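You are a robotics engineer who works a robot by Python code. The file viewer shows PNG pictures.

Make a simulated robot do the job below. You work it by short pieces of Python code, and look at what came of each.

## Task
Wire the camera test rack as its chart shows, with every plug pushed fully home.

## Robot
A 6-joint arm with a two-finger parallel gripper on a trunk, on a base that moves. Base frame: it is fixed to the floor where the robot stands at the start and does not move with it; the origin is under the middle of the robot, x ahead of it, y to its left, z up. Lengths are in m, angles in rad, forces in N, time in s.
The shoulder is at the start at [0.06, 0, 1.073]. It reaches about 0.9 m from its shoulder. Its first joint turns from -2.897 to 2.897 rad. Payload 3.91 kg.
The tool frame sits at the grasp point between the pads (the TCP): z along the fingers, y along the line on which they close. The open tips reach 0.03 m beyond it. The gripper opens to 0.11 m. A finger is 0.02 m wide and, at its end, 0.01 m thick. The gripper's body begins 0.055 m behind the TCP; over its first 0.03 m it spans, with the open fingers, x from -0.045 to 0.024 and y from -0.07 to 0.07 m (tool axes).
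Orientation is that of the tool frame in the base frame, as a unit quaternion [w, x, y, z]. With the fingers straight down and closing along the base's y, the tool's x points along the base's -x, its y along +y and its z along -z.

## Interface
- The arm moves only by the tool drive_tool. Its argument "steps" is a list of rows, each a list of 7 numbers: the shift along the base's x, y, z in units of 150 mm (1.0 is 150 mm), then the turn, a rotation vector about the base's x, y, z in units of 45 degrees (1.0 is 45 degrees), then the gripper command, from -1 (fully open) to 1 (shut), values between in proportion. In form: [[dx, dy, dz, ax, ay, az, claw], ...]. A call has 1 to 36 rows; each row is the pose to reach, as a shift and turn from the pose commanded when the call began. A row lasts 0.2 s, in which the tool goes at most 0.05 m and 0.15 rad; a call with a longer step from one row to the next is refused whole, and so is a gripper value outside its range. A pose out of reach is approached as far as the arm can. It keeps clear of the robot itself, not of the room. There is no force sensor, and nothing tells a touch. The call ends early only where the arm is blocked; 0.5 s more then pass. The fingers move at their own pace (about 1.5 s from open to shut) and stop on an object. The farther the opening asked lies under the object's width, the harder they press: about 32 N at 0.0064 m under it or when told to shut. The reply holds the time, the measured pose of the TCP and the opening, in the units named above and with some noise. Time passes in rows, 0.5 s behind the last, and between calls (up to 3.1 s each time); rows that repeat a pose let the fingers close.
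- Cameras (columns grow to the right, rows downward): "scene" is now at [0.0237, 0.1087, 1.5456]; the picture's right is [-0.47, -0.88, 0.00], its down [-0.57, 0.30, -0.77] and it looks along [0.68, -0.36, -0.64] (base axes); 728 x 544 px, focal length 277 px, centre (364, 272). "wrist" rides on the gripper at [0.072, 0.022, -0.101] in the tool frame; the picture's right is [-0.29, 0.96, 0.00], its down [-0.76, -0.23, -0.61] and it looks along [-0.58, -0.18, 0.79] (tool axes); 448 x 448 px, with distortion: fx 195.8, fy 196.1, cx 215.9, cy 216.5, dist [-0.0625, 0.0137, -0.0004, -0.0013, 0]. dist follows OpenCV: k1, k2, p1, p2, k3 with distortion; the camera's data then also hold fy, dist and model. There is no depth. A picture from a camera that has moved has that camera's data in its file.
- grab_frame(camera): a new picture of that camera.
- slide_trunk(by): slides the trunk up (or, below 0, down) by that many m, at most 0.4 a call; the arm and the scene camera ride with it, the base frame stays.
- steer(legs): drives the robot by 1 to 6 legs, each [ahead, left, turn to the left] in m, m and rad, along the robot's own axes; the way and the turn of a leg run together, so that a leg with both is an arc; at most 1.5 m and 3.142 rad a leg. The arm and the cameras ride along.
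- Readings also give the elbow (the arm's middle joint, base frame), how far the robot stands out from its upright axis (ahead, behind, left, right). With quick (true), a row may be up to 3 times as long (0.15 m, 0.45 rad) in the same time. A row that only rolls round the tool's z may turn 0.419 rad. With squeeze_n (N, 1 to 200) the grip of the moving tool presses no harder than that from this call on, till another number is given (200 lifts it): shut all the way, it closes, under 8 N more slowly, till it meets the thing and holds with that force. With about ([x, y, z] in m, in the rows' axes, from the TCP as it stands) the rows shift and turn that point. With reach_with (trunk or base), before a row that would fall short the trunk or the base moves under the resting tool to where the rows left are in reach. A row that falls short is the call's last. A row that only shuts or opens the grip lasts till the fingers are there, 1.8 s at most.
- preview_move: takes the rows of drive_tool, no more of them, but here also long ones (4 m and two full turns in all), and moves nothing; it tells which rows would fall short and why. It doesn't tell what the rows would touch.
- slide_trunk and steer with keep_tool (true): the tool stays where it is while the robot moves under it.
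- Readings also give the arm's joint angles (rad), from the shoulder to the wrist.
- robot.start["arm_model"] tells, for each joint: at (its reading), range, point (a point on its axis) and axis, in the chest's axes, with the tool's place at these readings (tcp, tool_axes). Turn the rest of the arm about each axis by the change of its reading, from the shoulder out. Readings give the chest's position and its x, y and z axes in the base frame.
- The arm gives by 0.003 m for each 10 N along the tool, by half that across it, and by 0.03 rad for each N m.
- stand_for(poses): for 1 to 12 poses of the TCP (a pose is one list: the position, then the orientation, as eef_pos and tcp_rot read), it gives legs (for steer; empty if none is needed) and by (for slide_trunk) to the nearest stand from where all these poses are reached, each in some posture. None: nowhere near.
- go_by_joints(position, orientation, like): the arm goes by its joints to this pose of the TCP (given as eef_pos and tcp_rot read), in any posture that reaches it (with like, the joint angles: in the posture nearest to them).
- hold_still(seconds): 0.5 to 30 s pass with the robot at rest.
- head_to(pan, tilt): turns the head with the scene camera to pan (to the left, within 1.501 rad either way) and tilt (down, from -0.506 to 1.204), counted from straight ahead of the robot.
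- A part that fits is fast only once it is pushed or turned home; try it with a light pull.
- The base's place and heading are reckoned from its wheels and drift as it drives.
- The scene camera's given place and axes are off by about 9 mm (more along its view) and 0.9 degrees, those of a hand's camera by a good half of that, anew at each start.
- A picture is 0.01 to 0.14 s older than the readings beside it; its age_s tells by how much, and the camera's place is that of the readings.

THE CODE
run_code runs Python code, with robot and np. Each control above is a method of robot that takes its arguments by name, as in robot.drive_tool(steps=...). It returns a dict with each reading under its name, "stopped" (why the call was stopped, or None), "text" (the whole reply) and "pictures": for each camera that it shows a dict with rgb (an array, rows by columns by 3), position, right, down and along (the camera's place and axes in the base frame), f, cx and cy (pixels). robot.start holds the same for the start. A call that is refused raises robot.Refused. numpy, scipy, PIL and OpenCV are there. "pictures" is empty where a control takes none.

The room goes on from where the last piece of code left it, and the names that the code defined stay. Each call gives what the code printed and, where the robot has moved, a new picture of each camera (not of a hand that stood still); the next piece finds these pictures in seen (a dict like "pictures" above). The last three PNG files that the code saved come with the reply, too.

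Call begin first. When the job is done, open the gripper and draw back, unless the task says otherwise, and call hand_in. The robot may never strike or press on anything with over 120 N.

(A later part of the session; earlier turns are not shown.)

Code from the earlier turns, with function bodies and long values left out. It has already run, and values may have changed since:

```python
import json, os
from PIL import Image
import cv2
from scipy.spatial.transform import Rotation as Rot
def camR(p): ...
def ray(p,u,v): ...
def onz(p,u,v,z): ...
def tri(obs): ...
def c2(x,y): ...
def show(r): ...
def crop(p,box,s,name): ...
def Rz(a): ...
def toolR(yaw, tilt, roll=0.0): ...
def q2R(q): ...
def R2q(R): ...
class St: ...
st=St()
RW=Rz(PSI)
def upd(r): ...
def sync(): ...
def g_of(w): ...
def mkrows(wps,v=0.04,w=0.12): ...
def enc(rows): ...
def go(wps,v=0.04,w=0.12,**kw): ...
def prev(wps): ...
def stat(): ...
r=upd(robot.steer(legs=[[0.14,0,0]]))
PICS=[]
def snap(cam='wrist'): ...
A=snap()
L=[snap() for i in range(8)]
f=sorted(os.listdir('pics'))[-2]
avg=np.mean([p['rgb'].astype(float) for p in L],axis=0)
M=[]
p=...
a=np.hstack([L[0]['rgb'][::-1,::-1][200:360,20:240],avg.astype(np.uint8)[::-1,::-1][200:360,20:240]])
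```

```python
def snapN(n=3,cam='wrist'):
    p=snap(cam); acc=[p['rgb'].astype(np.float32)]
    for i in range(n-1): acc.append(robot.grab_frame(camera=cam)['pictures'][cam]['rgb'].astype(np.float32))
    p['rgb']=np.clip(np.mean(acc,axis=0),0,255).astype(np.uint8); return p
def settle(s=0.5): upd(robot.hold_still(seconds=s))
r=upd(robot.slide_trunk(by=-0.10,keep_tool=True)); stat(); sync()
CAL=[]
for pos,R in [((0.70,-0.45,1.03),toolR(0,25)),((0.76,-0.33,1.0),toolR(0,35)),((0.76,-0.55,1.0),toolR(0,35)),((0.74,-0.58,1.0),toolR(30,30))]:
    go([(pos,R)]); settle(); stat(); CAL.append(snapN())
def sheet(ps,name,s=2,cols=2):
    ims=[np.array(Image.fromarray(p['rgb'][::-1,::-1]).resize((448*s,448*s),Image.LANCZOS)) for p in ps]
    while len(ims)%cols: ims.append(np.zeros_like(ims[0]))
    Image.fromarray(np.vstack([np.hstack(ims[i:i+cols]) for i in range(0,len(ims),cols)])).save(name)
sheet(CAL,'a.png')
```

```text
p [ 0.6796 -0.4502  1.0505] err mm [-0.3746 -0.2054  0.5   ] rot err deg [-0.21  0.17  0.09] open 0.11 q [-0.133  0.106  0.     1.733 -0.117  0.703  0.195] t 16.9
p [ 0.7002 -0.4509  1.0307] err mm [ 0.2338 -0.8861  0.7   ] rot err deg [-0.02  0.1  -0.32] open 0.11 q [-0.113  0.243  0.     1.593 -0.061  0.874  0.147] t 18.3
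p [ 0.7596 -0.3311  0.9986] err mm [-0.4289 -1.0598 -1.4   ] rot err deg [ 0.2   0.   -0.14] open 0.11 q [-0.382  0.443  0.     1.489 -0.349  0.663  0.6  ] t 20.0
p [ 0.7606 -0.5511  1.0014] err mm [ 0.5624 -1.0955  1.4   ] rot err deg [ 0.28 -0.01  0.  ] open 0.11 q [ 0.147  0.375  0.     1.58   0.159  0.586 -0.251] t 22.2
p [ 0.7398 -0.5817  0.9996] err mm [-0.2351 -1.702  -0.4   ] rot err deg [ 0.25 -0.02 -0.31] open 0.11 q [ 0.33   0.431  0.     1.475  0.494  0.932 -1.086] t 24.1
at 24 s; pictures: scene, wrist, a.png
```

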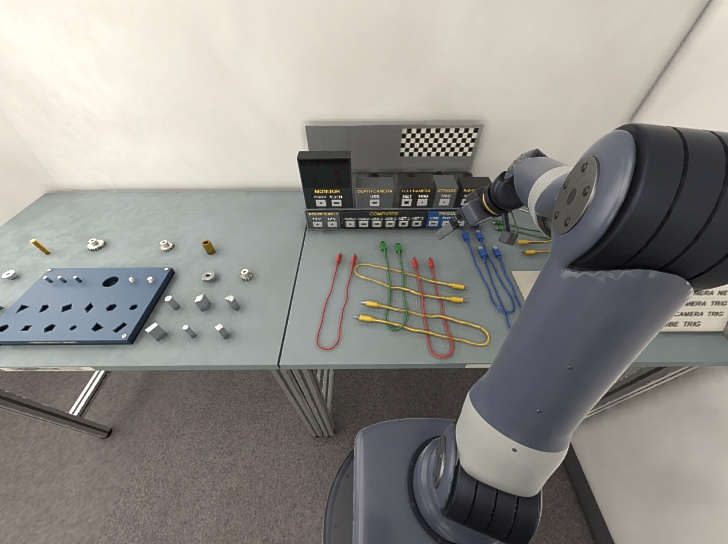

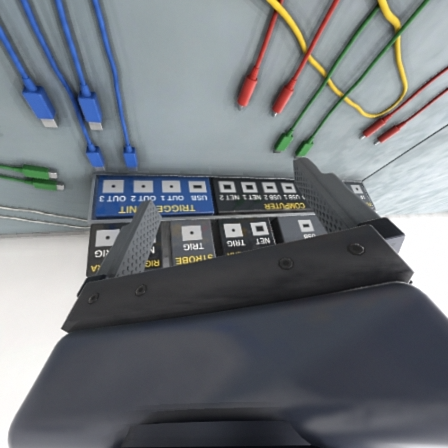

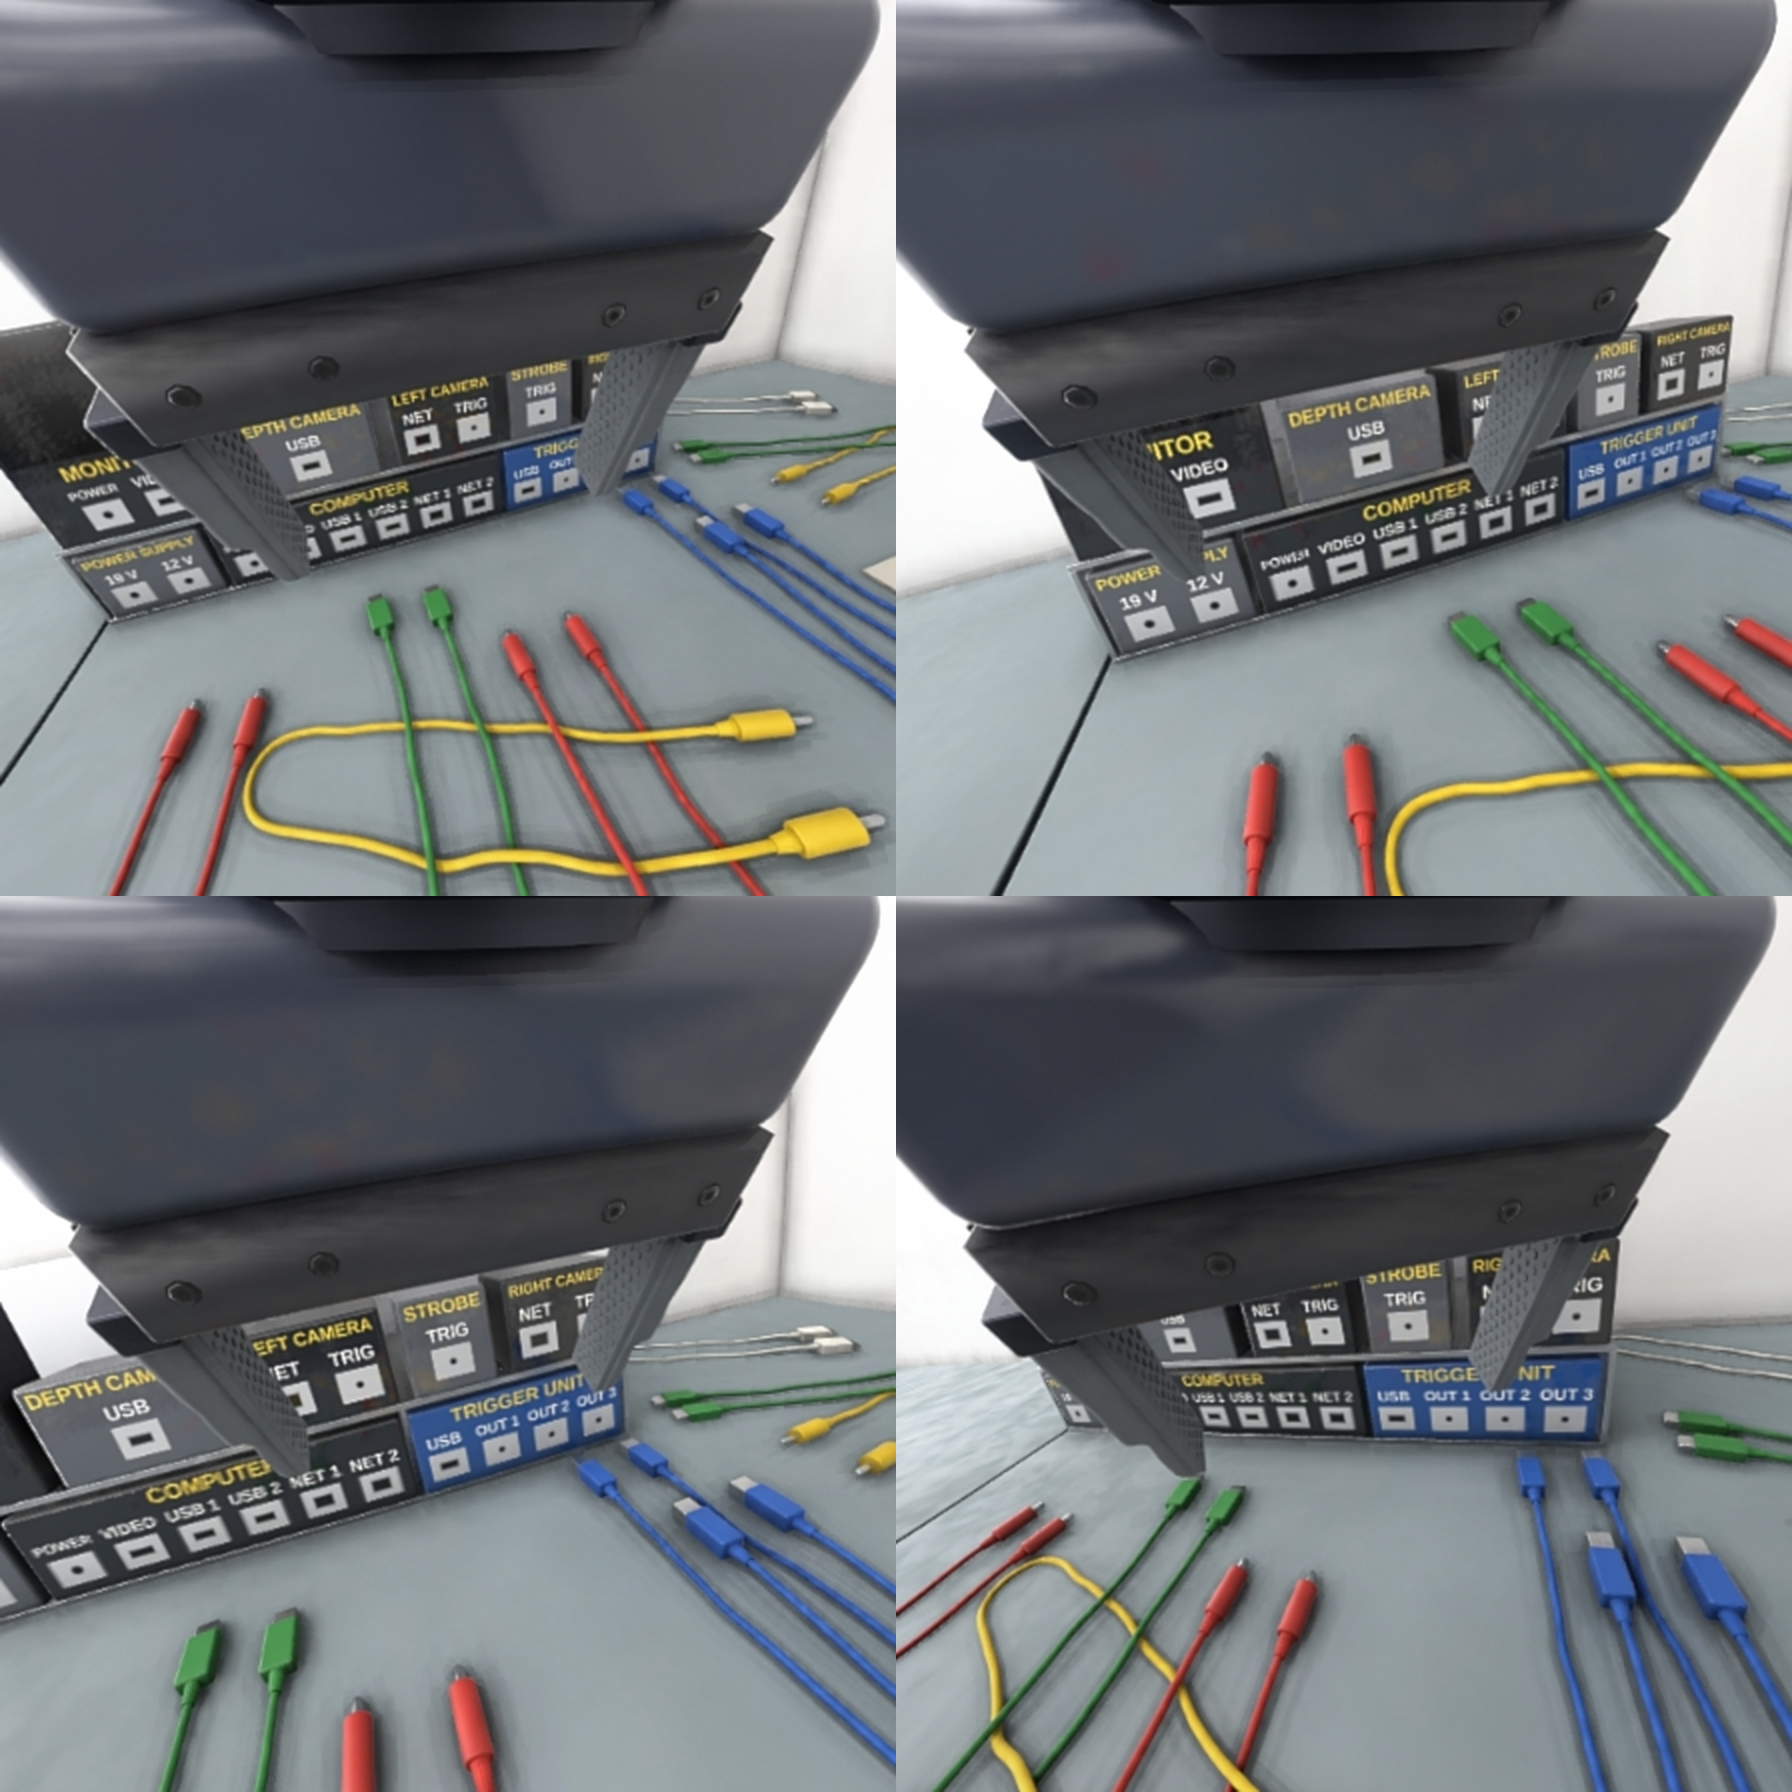

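```python
def F(i,X,Y,ps=None,s=2,cols=2):
    ps=ps or CAL
    return (ps[i],447.5-(X-448*s*(i%cols))/s,447.5-(Y-448*s*(i//cols))/s)
def FA(X,Y): return (A,447.5-X/3,447.5-Y/3)
obs={'19V':[F(0,133,595),F(1,1149,624),FA(241,969)],
'12V':[F(0,188,580),F(1,1215,605),FA(319,947)],
'CPOW':[F(0,253,563),F(1,1292,583),F(2,78,1569),FA(412,921)],
'CU1':[F(0,346,538),F(1,1399,550),F(2,204,1533),F(3,1212,1416)],
'CN2':[F(0,478,503),F(1,1539,507),F(2,380,1482),F(3,1336,1417)],
'OUT3':[F(0,638,457),F(1,1699,459),F(2,598,1419),F(3,1565,1419)],
'DUSB':[F(0,311,465),F(1,1371,458),F(2,141,1438),F(3,1177,1340)],
'STRIG':[F(0,541,411),F(1,1610,399),F(2,453,1361),F(3,1408,1326)],
'MPOW':[F(0,108,515),FA(219,848)],
'RTRIG':[F(1,1710,374),F(3,1576,1316)],
'cornerL':[F(0,108,624),F(1,1115,661),FA(203,1012)],
'red3tip':[F(0,507,630),F(1,1661,645),F(2,358,1699),F(3,1243,1560)],
}
for k,o in obs.items():
    X,e=tri(o);print(k,X,np.round(np.array(e)*1e3,1))
```

```text
19V [ 0.8904 -0.1907  0.8782] [0.7 0.7 0.4]
12V [ 0.8914 -0.2363  0.8783] [0.7 0.6 0.3]
CPOW [ 0.8968 -0.2908  0.8753] [1.5 0.7 0.8 0.4]
CU1 [ 0.8945 -0.3752  0.8775] [1.3 1.3 1.7 1.4]
CN2 [ 0.8959 -0.5009  0.8777] [1.4 1.3 1.1 1. ]
OUT3 [ 0.8975 -0.6795  0.8772] [1.9 0.6 0.7 1.2]
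DUSB [ 0.8946 -0.3664  0.9558] [0.5 0.7 1.7 1.5]
STRIG [ 0.8969 -0.5708  0.9554] [0.2 0.6 0.2 0.4]
MPOW [ 0.8716 -0.2243  0.9645] [0.6 0.6]
RTRIG [ 0.898  -0.682   0.9558] [0.5 0.5]
cornerL [ 0.8872 -0.1613  0.8582] [1.3 1.2 0.8]
red3tip [ 0.7659 -0.4792  0.8571] [0.7 0.7 1.5 1.1]
at 24 s; pictures: none, as the robot has not moved
```

```python
for pos,R in [((0.76,-0.45,0.99),toolR(0,35,25)),((0.76,-0.40,0.99),toolR(0,35,-25)),((0.76,-0.33,0.99),toolR(-35,30)),((0.80,-0.30,0.97),toolR(25,25)),((0.80,-0.25,0.95),toolR(0,40)),((0.80,-0.42,0.95),toolR(0,40)),((0.80,-0.60,0.95),toolR(0,40)),((0.78,-0.55,1.0),toolR(-20,15))]:
    go([(pos,R)]); settle(); stat(); CAL.append(snapN())
DX=np.zeros(6)  # camera mount correction (rotvec, shift) in the camera frame
def campose(p,dx=None):
    dx=DX if dx is None else dx
    R=camR(p); U,_,Vt=np.linalg.svd(R); R=U@Vt
    if p['cam']!='wrist': return np.array(p['position']),R
    return np.array(p['position'])+R@dx[3:], R@Rot.from_rotvec(dx[:3]).as_matrix()
def projc(p,Xc):
    z=np.maximum(Xc[...,2],1e-6);x=Xc[...,0]/z;y=Xc[...,1]/z
    k1,k2,p1,p2,k3=p.get('dist',np.zeros(5)); r2=x*x+y*y; f=1+k1*r2+k2*r2*r2
    xd=x*f+2*p1*x*y+p2*(r2+2*x*x); yd=y*f+p1*(r2+2*y*y)+2*p2*x*y
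    return np.stack([p['f']*xd+p['cx'],p.get('fy',p['f'])*yd+p['cy']],-1)
def proj(p,X,dx=None):
    o,R=campose(p,dx); return projc(p,(np.asarray(X)-o)@R)
def ray(p,u,v):
    K=np.array([[p['f'],0,p['cx']],[0,p.get('fy',p['f']),p['cy']],[0,0,1]])
    xy=cv2.undistortPointsIter(np.array([[[u,v]]],float),K,np.array(p.get('dist',np.zeros(5)),float),None,None,(3,50,1e-9))[0,0]
    o,R=campose(p); r=R@np.array([xy[0],xy[1],1]); return o,r/np.linalg.norm(r)
def ortho(p,O,e1,e2,w,h,res):
    i,j=np.meshgrid(np.arange(int(round(w/res))),np.arange(int(round(h/res))))
    X=np.asarray(O)+(i[...,None]*res)*np.asarray(e1)+(j[...,None]*res)*np.asarray(e2)
    uv=proj(p,X).astype(np.float32); uv=np.clip(uv,-50,2000)
    return cv2.remap(p['rgb'],uv[...,0],uv[...,1],cv2.INTER_CUBIC)
ims=[ortho(p,(0.895,-0.15,1.0),(0,-1,0),(0,0,-1),0.58,0.15,0.0007) for p in CAL]
Image.fromarray(np.vstack([np.hstack(ims[i:i+2]) for i in range(0,12,2)])).save('a.png')
```

```text
p [ 0.7608 -0.4506  0.9909] err mm [ 0.8034 -0.6318  0.9   ] rot err deg [ 0.08 -0.16 -0.15] open 0.11 q [ 0.072  0.403  0.     1.632  0.75   0.604 -0.449] t 26.1
p [ 0.7591 -0.401   0.9907] err mm [-0.8783 -0.9587  0.7   ] rot err deg [0.12 0.22 0.05] open 0.11 q [-0.386  0.476  0.     1.524 -0.808  0.831  0.717] t 28.7
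p [ 0.7597 -0.3306  0.9902] err mm [-0.3013 -0.5764  0.2   ] rot err deg [ 0.05  0.08 -0.29] open 0.11 q [-0.471  0.583  0.     1.279 -0.525  1.08   1.293] t 30.9
p [ 0.802  -0.3001  0.9689] err mm [ 1.9856 -0.0556 -1.1   ] rot err deg [ 0.14 -0.24 -0.38] open 0.11 q [-0.314  0.637  0.     1.234  0.068  0.833 -0.15 ] t 33.8
p [ 0.8012 -0.2502  0.9489] err mm [ 1.1795 -0.1998 -1.1   ] rot err deg [0.11 0.01 0.05] open 0.11 q [-0.515  0.663  0.     1.351 -0.607  0.585  0.935] t 35.7
p [ 0.7995 -0.4222  0.9497] err mm [-0.4536 -2.1751 -0.3   ] rot err deg [0.12 0.12 0.06] open 0.11 q [-0.166  0.527  0.     1.569 -0.293  0.368  0.403] t 37.7
p [ 0.7988 -0.6011  0.951 ] err mm [-1.2312 -1.0987  1.    ] rot err deg [0.12 0.12 0.06] open 0.11 q [ 0.246  0.539  0.     1.545  0.41   0.407 -0.569] t 40.3
p [ 0.7802 -0.5508  1.0013] err mm [ 0.1892 -0.7932  1.3   ] rot err deg [-0.1  -0.4  -0.21] open 0.11 q [ 0.079  0.553  0.     1.227 -0.08   1.103  0.3  ] t 42.4
at 42 s; pictures: scene, wrist, a.png
```

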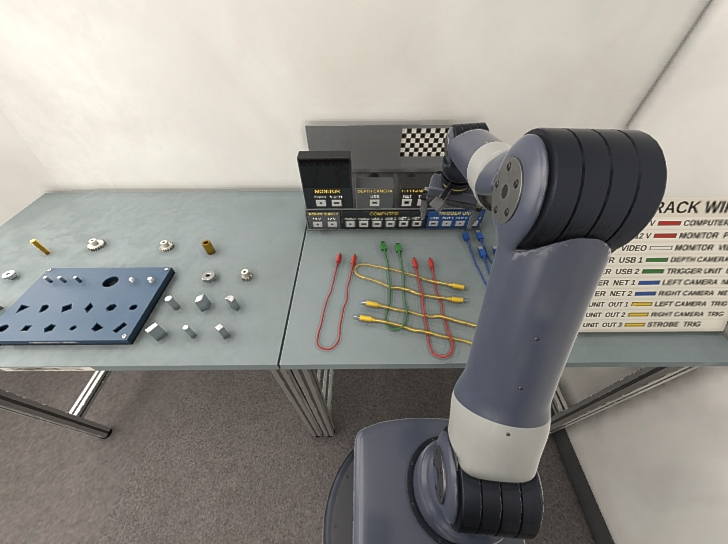

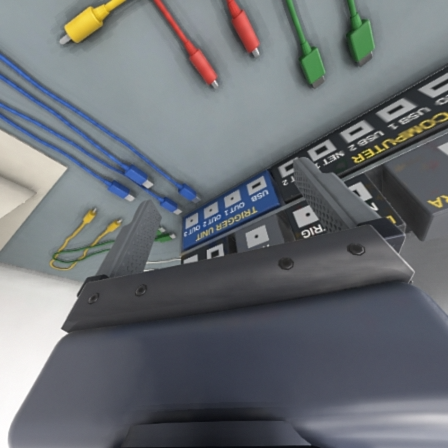

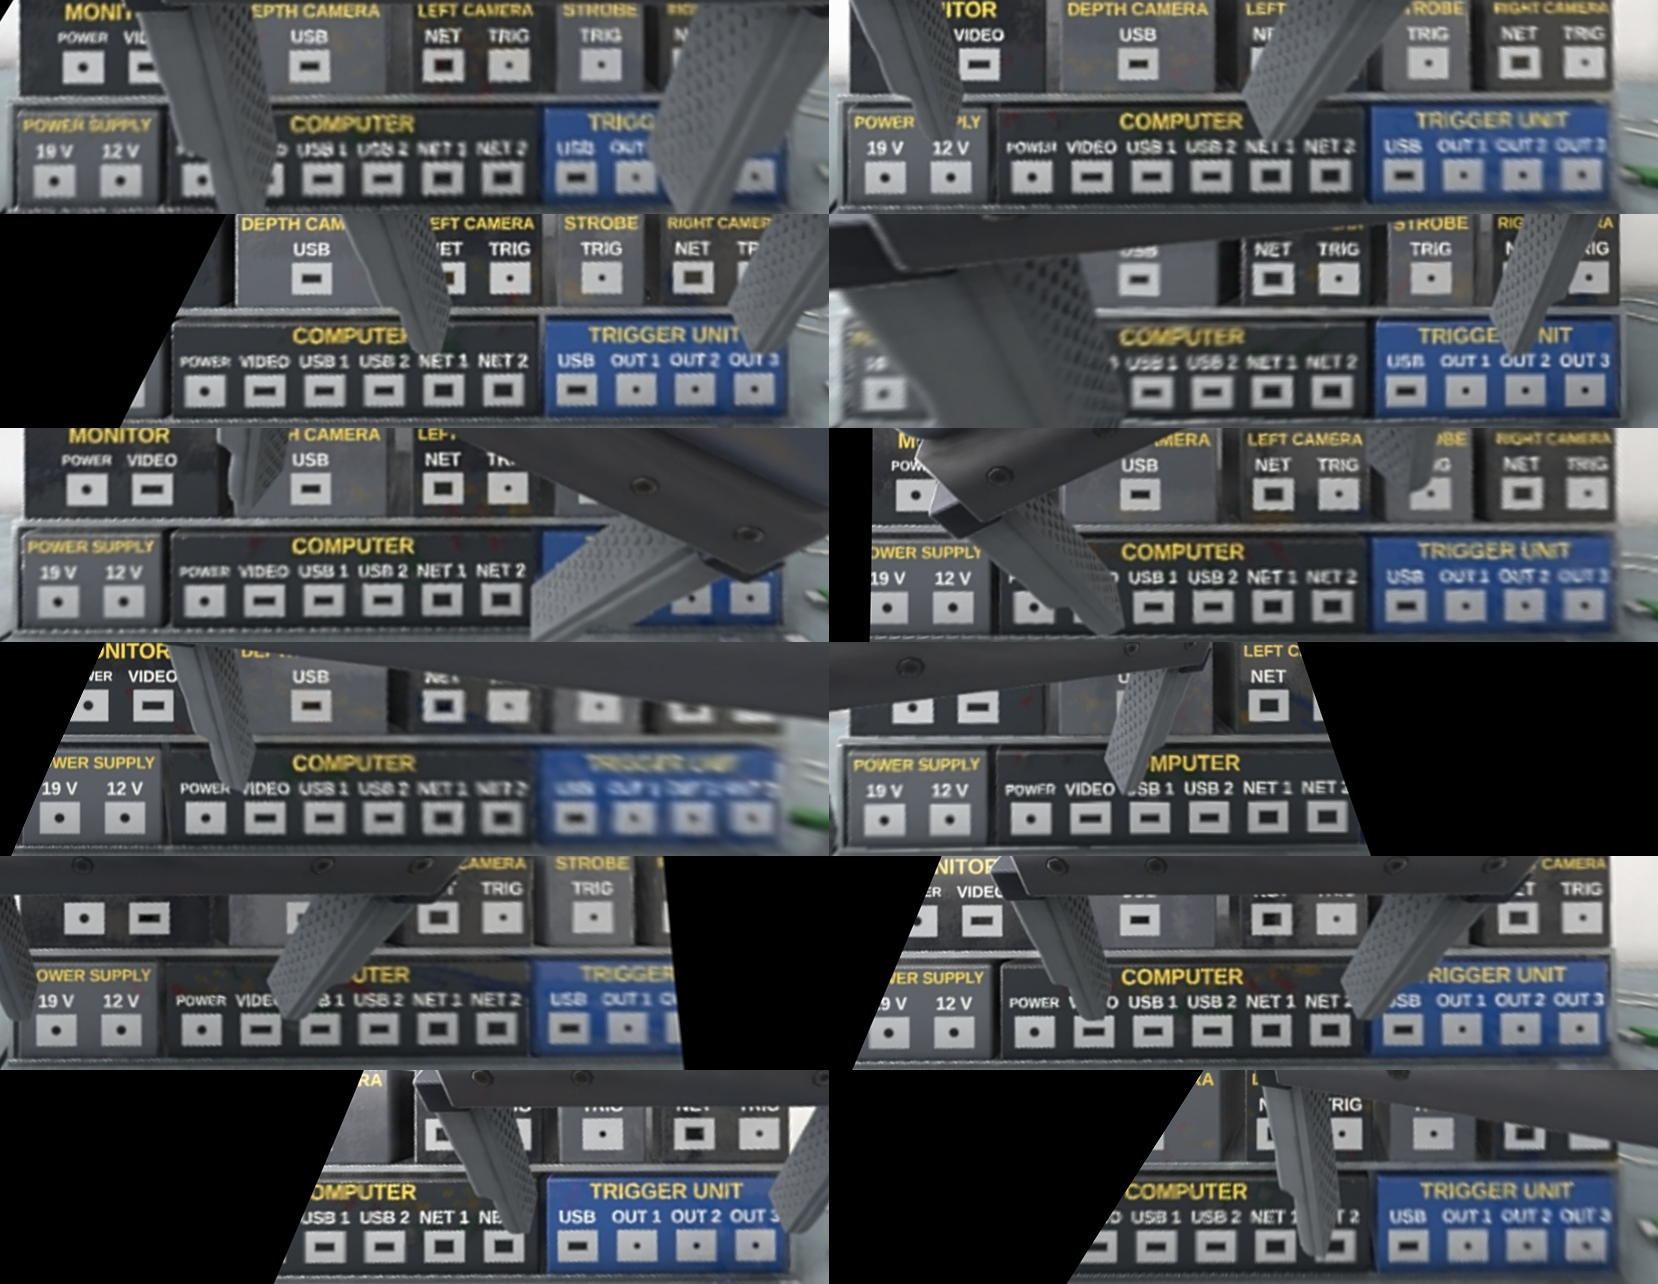

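```python
from scipy import ndimage as ndi
from scipy.optimize import least_squares
lowx={'19V':55,'12V':121,'CPOW':203,'CVID':263,'CU1':323,'CU2':383,'CN1':442,'CN2':502,'TUSB':576,'OUT1':635,'OUT2':695,'OUT3':754}
upx={'MPOW':85,'MVID':151,'DUSB':310,'LNET':442,'LTRIG':508,'STRIG':601,'RNET':692,'RTRIG':758}
SK={k:np.array([0.895,-0.15-x*0.0007,0.877]) for k,x in lowx.items()}; SK.update({k:np.array([0.895,-0.15-x*0.0007,0.955]) for k,x in upx.items()})
def detplate(p,X,res=0.00025,dbg=False):
    w,h=0.044,0.036;O=X+np.array([0,w/2,h/2])
    uv=proj(p,np.array([X+[0,sy*0.016,sz*0.013] for sy in(-1,1) for sz in(-1,1)]))
    H,W=p['rgb'].shape[:2]
    if uv.min()<2 or uv[:,0].max()>W-3 or uv[:,1].max()>H-3: return None
    o,Rc=campose(p)
    if (X-o)@Rc[:,2]<0.03: return None
    im=ortho(p,O,(0,-1,0),(0,0,-1),w,h,res); g=im.astype(float).min(2)
    hi=np.percentile(g[30:-30,35:-35],80); lo=np.percentile(g,15)
    if hi-lo<40: return None
    m=g>(hi+lo)/2
    m=ndi.binary_opening(ndi.binary_fill_holes(m),np.ones((21,21)))
    lab,n=ndi.label(m); l=lab[lab.shape[0]//2,lab.shape[1]//2]
    if l==0: return None
    ys,xs=np.nonzero(lab==l); ar=len(xs)*res*res*1e6; sx=xs.std()*np.sqrt(12)*res*1e3; sy=ys.std()*np.sqrt(12)*res*1e3
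    if not(25.5<sx<30.5 and 20<sy<24.5 and ar/(sx*sy)>0.985): return None
    Xc=O+np.array([0,-xs.mean()*res,-ys.mean()*res])
    return proj(p,Xc),sx,sy
def detall(ps):
    out=[]
    for p in ps:
        for k,X in SK.items():
            d=detplate(p,X)
            if d is not None: out.append((p,k,d[0],d[1],d[2]))
    return out
D=detall(CAL);print(len(D),np.median([d[3] for d in D]),np.median([d[4] for d in D]))
names=list(SK)
def resid(x):
    return np.concatenate([proj(p,x[6+3*names.index(k):9+3*names.index(k)],x[:6])-uv for p,k,uv,_,_ in D])
x0=np.concatenate([DX]+[SK[k] for k in names])
s=least_squares(resid,x0,loss='soft_l1',f_scale=0.3,x_scale=1e-3)
r_=resid(s.x).reshape(-1,2);print('rms',np.sqrt((r_**2).mean()),np.median(np.abs(r_)));print(np.degrees(s.x[:3]),s.x[3:6]*1e3)
for i,k in enumerate(names): print(k,s.x[6+3*i:9+3*i],sum(d[1]==k for d in D))
for p in CAL:
    m=[i for i,d in enumerate(D) if d[0] is p];print(p['id'],len(m),r_[m].mean(0),r_[m].std(0))
```

```text
158 27.88005598868701 21.920499787492457
rms 0.3411187427608163 0.23742059379480907
[-0.444   0.0124  0.3438] [-4.1596 -0.9257 -4.0226]
19V [ 0.8947 -0.1916  0.8779] 6
12V [ 0.8944 -0.2377  0.8774] 8
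CPOW [ 0.8938 -0.2952  0.8779] 7
CVID [ 0.8936 -0.3373  0.8781] 6
CU1 [ 0.8942 -0.3794  0.8775] 11
CU2 [ 0.8937 -0.4212  0.8778] 12
CN1 [ 0.8938 -0.4632  0.8777] 12
CN2 [ 0.8934 -0.5051  0.8779] 10
TUSB [ 0.8939 -0.5574  0.8777] 10
OUT1 [ 0.894  -0.5995  0.8776] 9
OUT2 [ 0.8937 -0.6413  0.8777] 8
OUT3 [ 0.8939 -0.6835  0.8776] 9
MPOW [ 0.8943 -0.2119  0.9573] 3
MVID [ 0.8946 -0.2579  0.9563] 6
DUSB [ 0.8937 -0.3702  0.9566] 8
LNET [ 0.8938 -0.4643  0.9565] 8
LTRIG [ 0.8936 -0.5103  0.9567] 8
STRIG [ 0.8937 -0.5756  0.9565] 8
RNET [ 0.8932 -0.64    0.9564] 5
RTRIG [ 0.8933 -0.6862  0.9563] 4
16 12 [-0.1697  0.2615] [0.2728 0.3   ]
17 17 [0.2512 0.3352] [0.2184 0.1886]
18 14 [-0.2834  0.0111] [0.135  0.0891]
19 13 [ 0.5323 -0.4601] [0.2074 0.1636]
20 14 [-0.3015 -0.3369] [0.1954 0.2331]
21 14 [-0.0672  0.2024] [0.1609 0.1016]
22 16 [0.3311 0.1358] [0.1899 0.2771]
23 9 [ 0.0933 -0.0204] [0.4154 0.224 ]
24 15 [-0.0953 -0.2367] [0.1643 0.2125]
25 16 [-0.0345 -0.053 ] [0.285  0.1364]
26 10 [-0.1908  0.3758] [0.1884 0.1906]
27 8 [ 0.418  -0.4113] [0.1163 0.1005]
at 42 s; pictures: none, as the robot has not moved
```

```python
DX=s.x[:6].copy()
for i,k in enumerate(names): SK[k]=s.x[6+3*i:9+3*i].copy()
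bs=np.array([SK[k][1] for k in names]);as_=np.array([SK[k][0] for k in names]);print(np.polyfit(bs+0.44,as_,1))
for k in names: SK[k][0]=0.8939; SK[k][2]=0.8777 if k in lowx else 0.9566
SK['MPOW'][1]=-0.2119
ws=[p for p in PICS if p['cam']=='wrist' and (p['id']>=15 or p['id'] in(0,1))]
cs=np.array([p['tR'].T@(p['position']-p['tp']) for p in ws]);print(cs.mean(0),cs.std(0))
cs2=np.array([p['cR'].T@(p['position']-p['cp']) for p in CAL]);print(cs2.mean(0),cs2.std(0))
Rm=Rot.from_matrix([p['tR'].T@camR(p) for p in ws]).mean();print(Rm.as_matrix())
Rm2=Rot.from_matrix([p['cR'].T@camR(p) for p in CAL]);print(Rm2.mean().as_matrix(), np.degrees((Rm2*Rm2.mean().inv()).as_rotvec()).std(0))
for p,c in zip(CAL,cs2): print((p['position']-p['cp']-p['cR']@np.array([.072,.022,-.101]))*1e3)
TOP=[]
for pos,R in [((0.80,-0.28,0.97),toolR(0,-5)),((0.80,-0.45,0.97),toolR(0,-5)),((0.70,-0.45,0.97),toolR(0,-5))]:
    go([(pos,R)]); settle(); stat(); TOP.append(snapN())
sheet(TOP,'a.png')
```

```text
[0.0017 0.8939]
[ 0.0722  0.0209 -0.1017] [0.0008 0.0007 0.0008]
[ 0.072   0.0201 -0.1016] [0.001  0.0006 0.001 ]
[[-0.2902 -0.7599 -0.5817]
 [ 0.957  -0.2306 -0.1761]
 [-0.0003 -0.6078  0.7941]]
[[-0.2929 -0.7587 -0.5819]
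 [ 0.9561 -0.2331 -0.1774]
 [-0.001  -0.6083  0.7937]] [0.1445 0.1789 0.1255]
[-1.4796 -1.8111  0.7914]
[-0.9529 -1.6895  0.4631]
[ 0.5312 -2.9928  0.8631]
[-0.5723 -2.9776 -0.1686]
[ 1.5942 -1.7891  0.9479]
[-0.6638 -1.3068  0.7431]
[-0.5395 -1.0776  1.0314]
[ 1.1908 -0.8177 -1.7086]
[ 0.2888 -2.069   0.5102]
[ 0.4176 -2.8545  0.4102]
[-1.8869 -1.6854  1.9102]
[-1.977  -2.301   0.6765]
p [ 0.8008 -0.2791  0.97  ] err mm [0.8037 0.9409 0.    ] rot err deg [ 0.06 -0.04 -0.07] open 0.11 q [-0.353  0.948  0.     0.639  0.031  1.634  0.358] t 44.8
p [ 0.8003 -0.4507  0.9709] err mm [ 0.2906 -0.7094  0.9   ] rot err deg [ 0.06 -0.04 -0.07] open 0.11 q [-0.072  0.824  0.     0.859  0.009  1.543  0.075] t 46.7
p [ 0.6996 -0.4512  0.9697] err mm [-0.3772 -1.242  -0.3   ] rot err deg [ 0.15 -0.17 -0.3 ] open 0.11 q [-0.087  0.548  0.     1.312  0.01   1.363  0.087] t 48.3
at 48 s; pictures: scene, wrist, a.png
```

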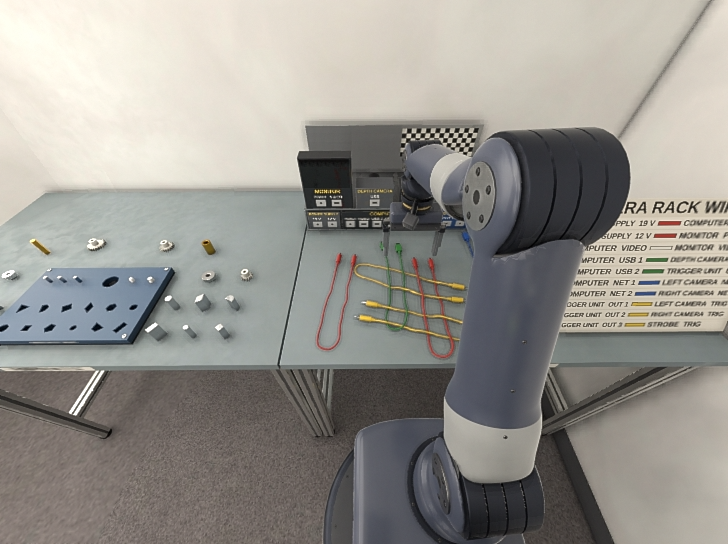

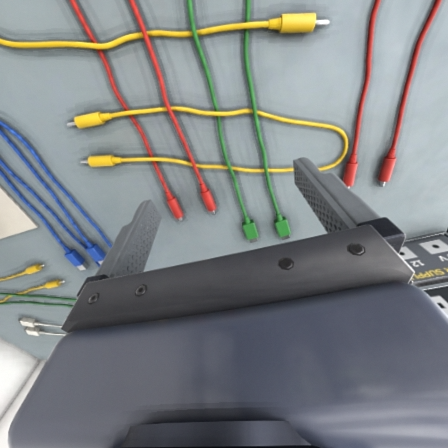

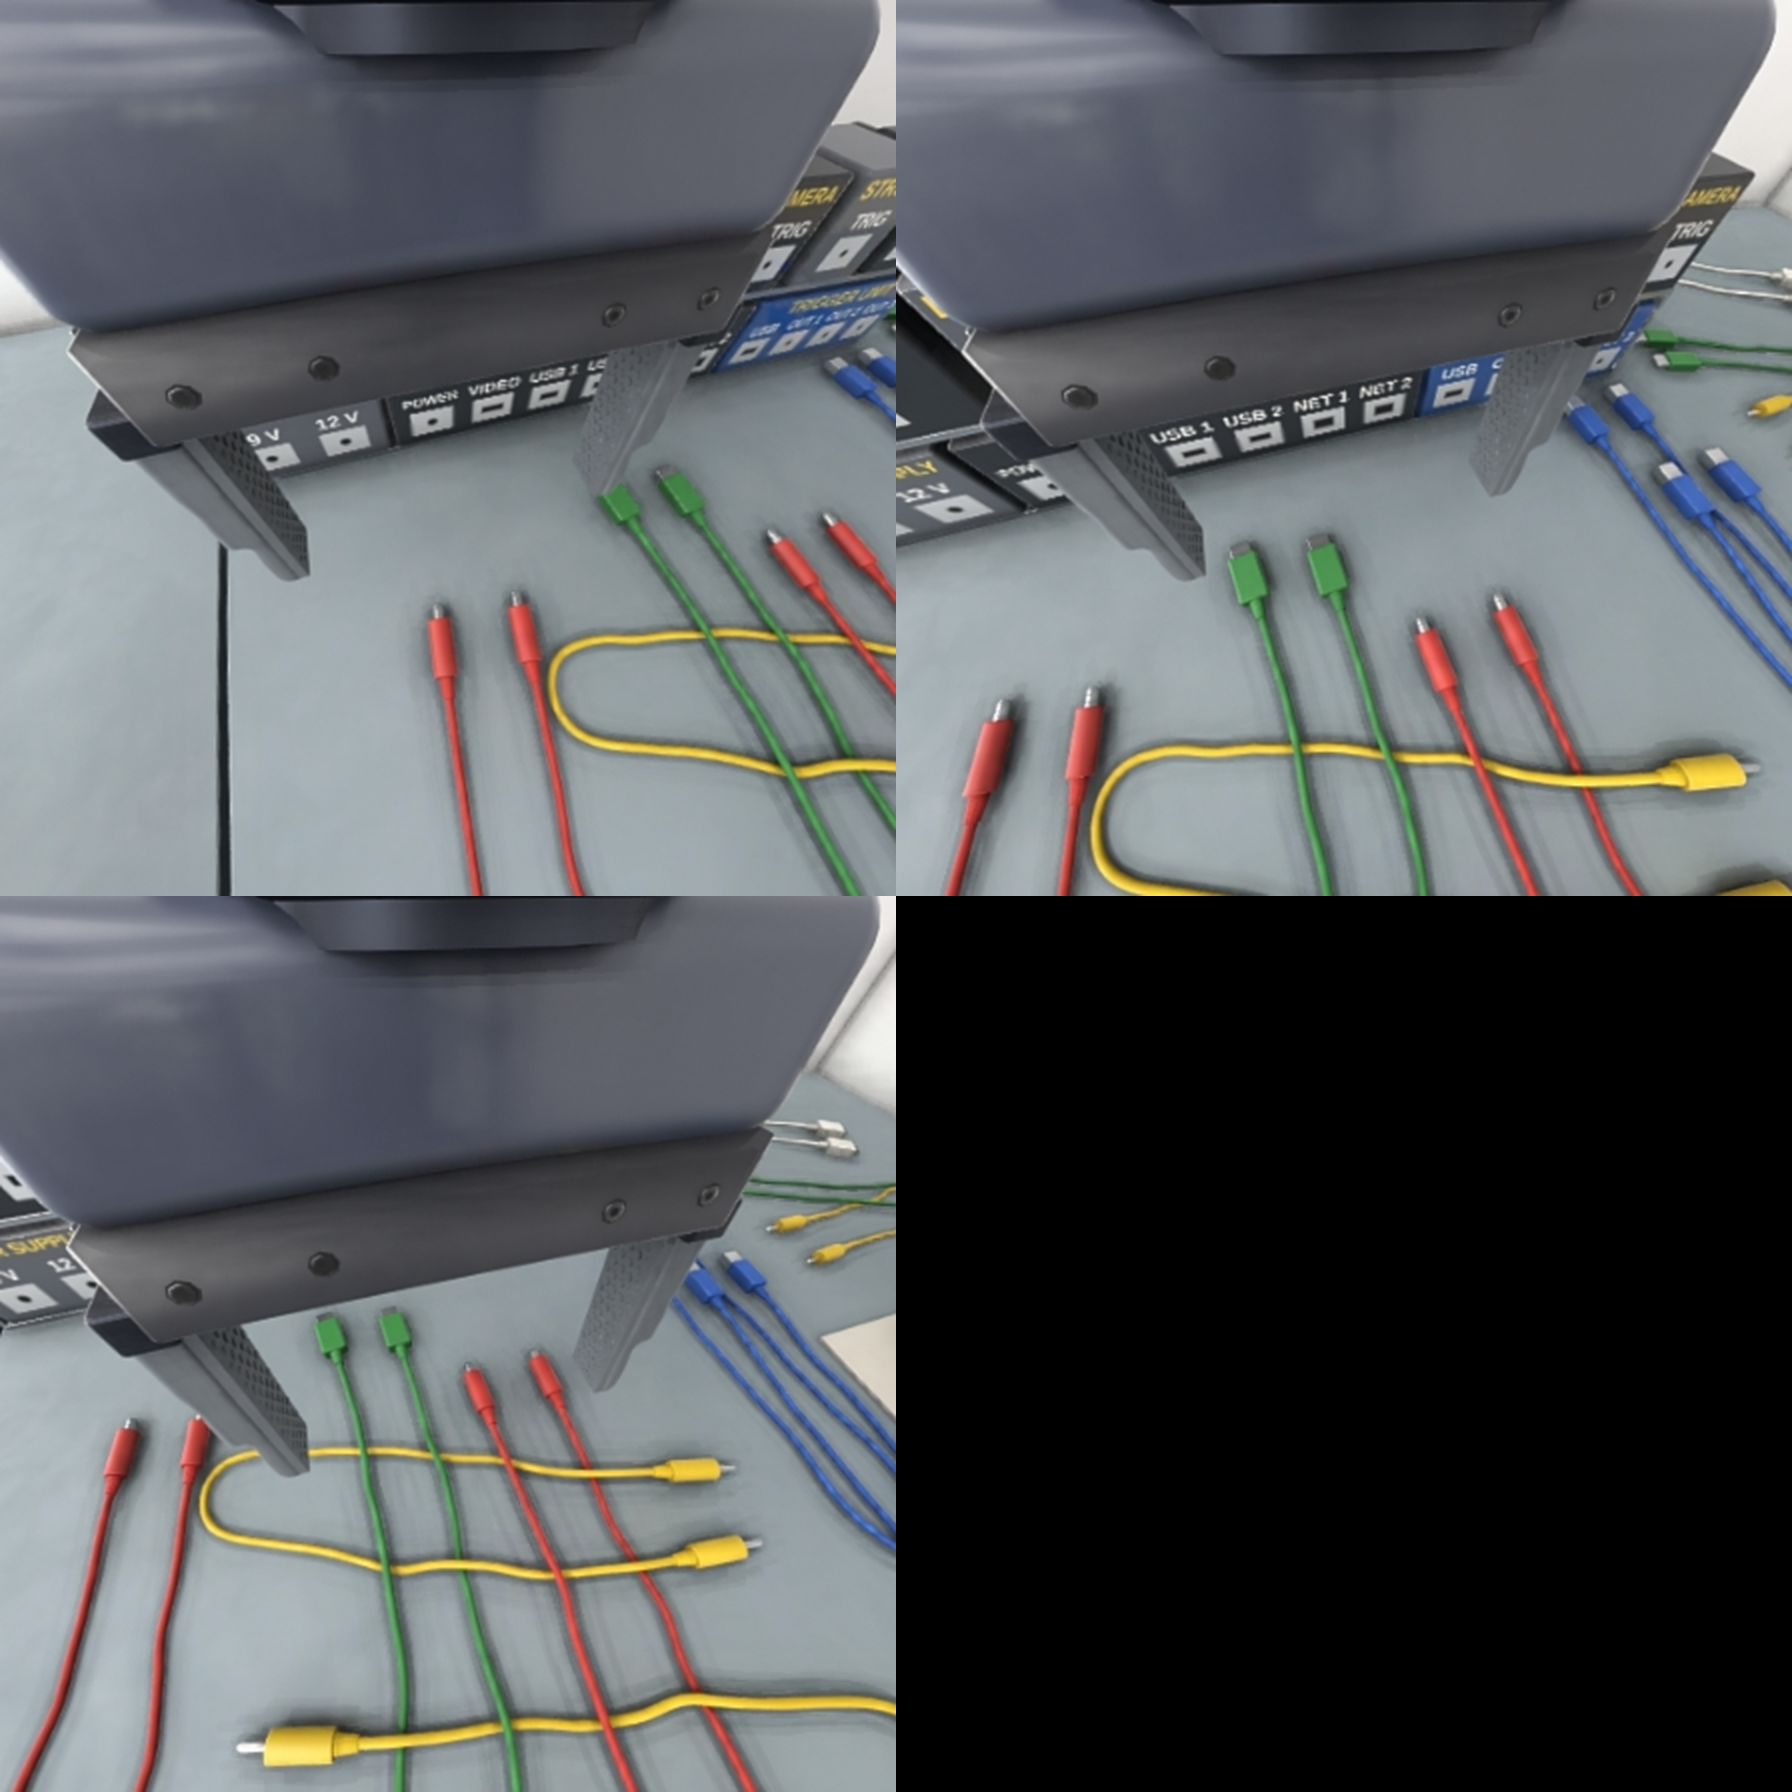

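```python
go([((0.66,-0.52,1.10),toolR(-40,15))]); settle(); stat(); TOP.append(snapN())
go([((0.62,-0.45,1.12),toolR(0,0))]); settle(); stat(); TOP.append(snapN())
go([((0.45,-0.58,1.10),toolR(-45,40))]); settle(); stat(); TOP.append(snapN())
sheet(TOP[3:],'a.png')
def topview(p,z=0.856,a0=1.1,b0=-0.12,h=0.68,w=1.08,res=0.0007): return ortho(p,(a0,b0,z),(0,-1,0),(-1,0,0),w,h,res)
Image.fromarray(np.vstack([topview(TOP[3]),topview(TOP[4])])).save('b.png')
```

```text
p [ 0.6559 -0.5198  1.1005] err mm [-4.1303  0.1508  0.5   ] rot err deg [-0.23 -0.1  -0.09] open 0.11 q [-0.021  0.19   0.     1.403 -0.178  1.349  0.744] t 50.7
p [ 0.6181 -0.4496  1.1207] err mm [-1.8547  0.4012  0.7   ] rot err deg [-0.1   0.13 -0.08] open 0.11 q [-0.113  0.202  0.     1.307  0.     1.632  0.115] t 53.4
p [ 0.4932 -0.5467  1.1066] err mm [43.2252 33.259   6.6   ] rot err deg [ 4.42  9.86 11.21] open 0.11 q [-0.061 -0.377  0.     1.908 -0.36   1.234  0.688] t 56.4
at 56 s; pictures: scene, wrist, a.png, b.png
```

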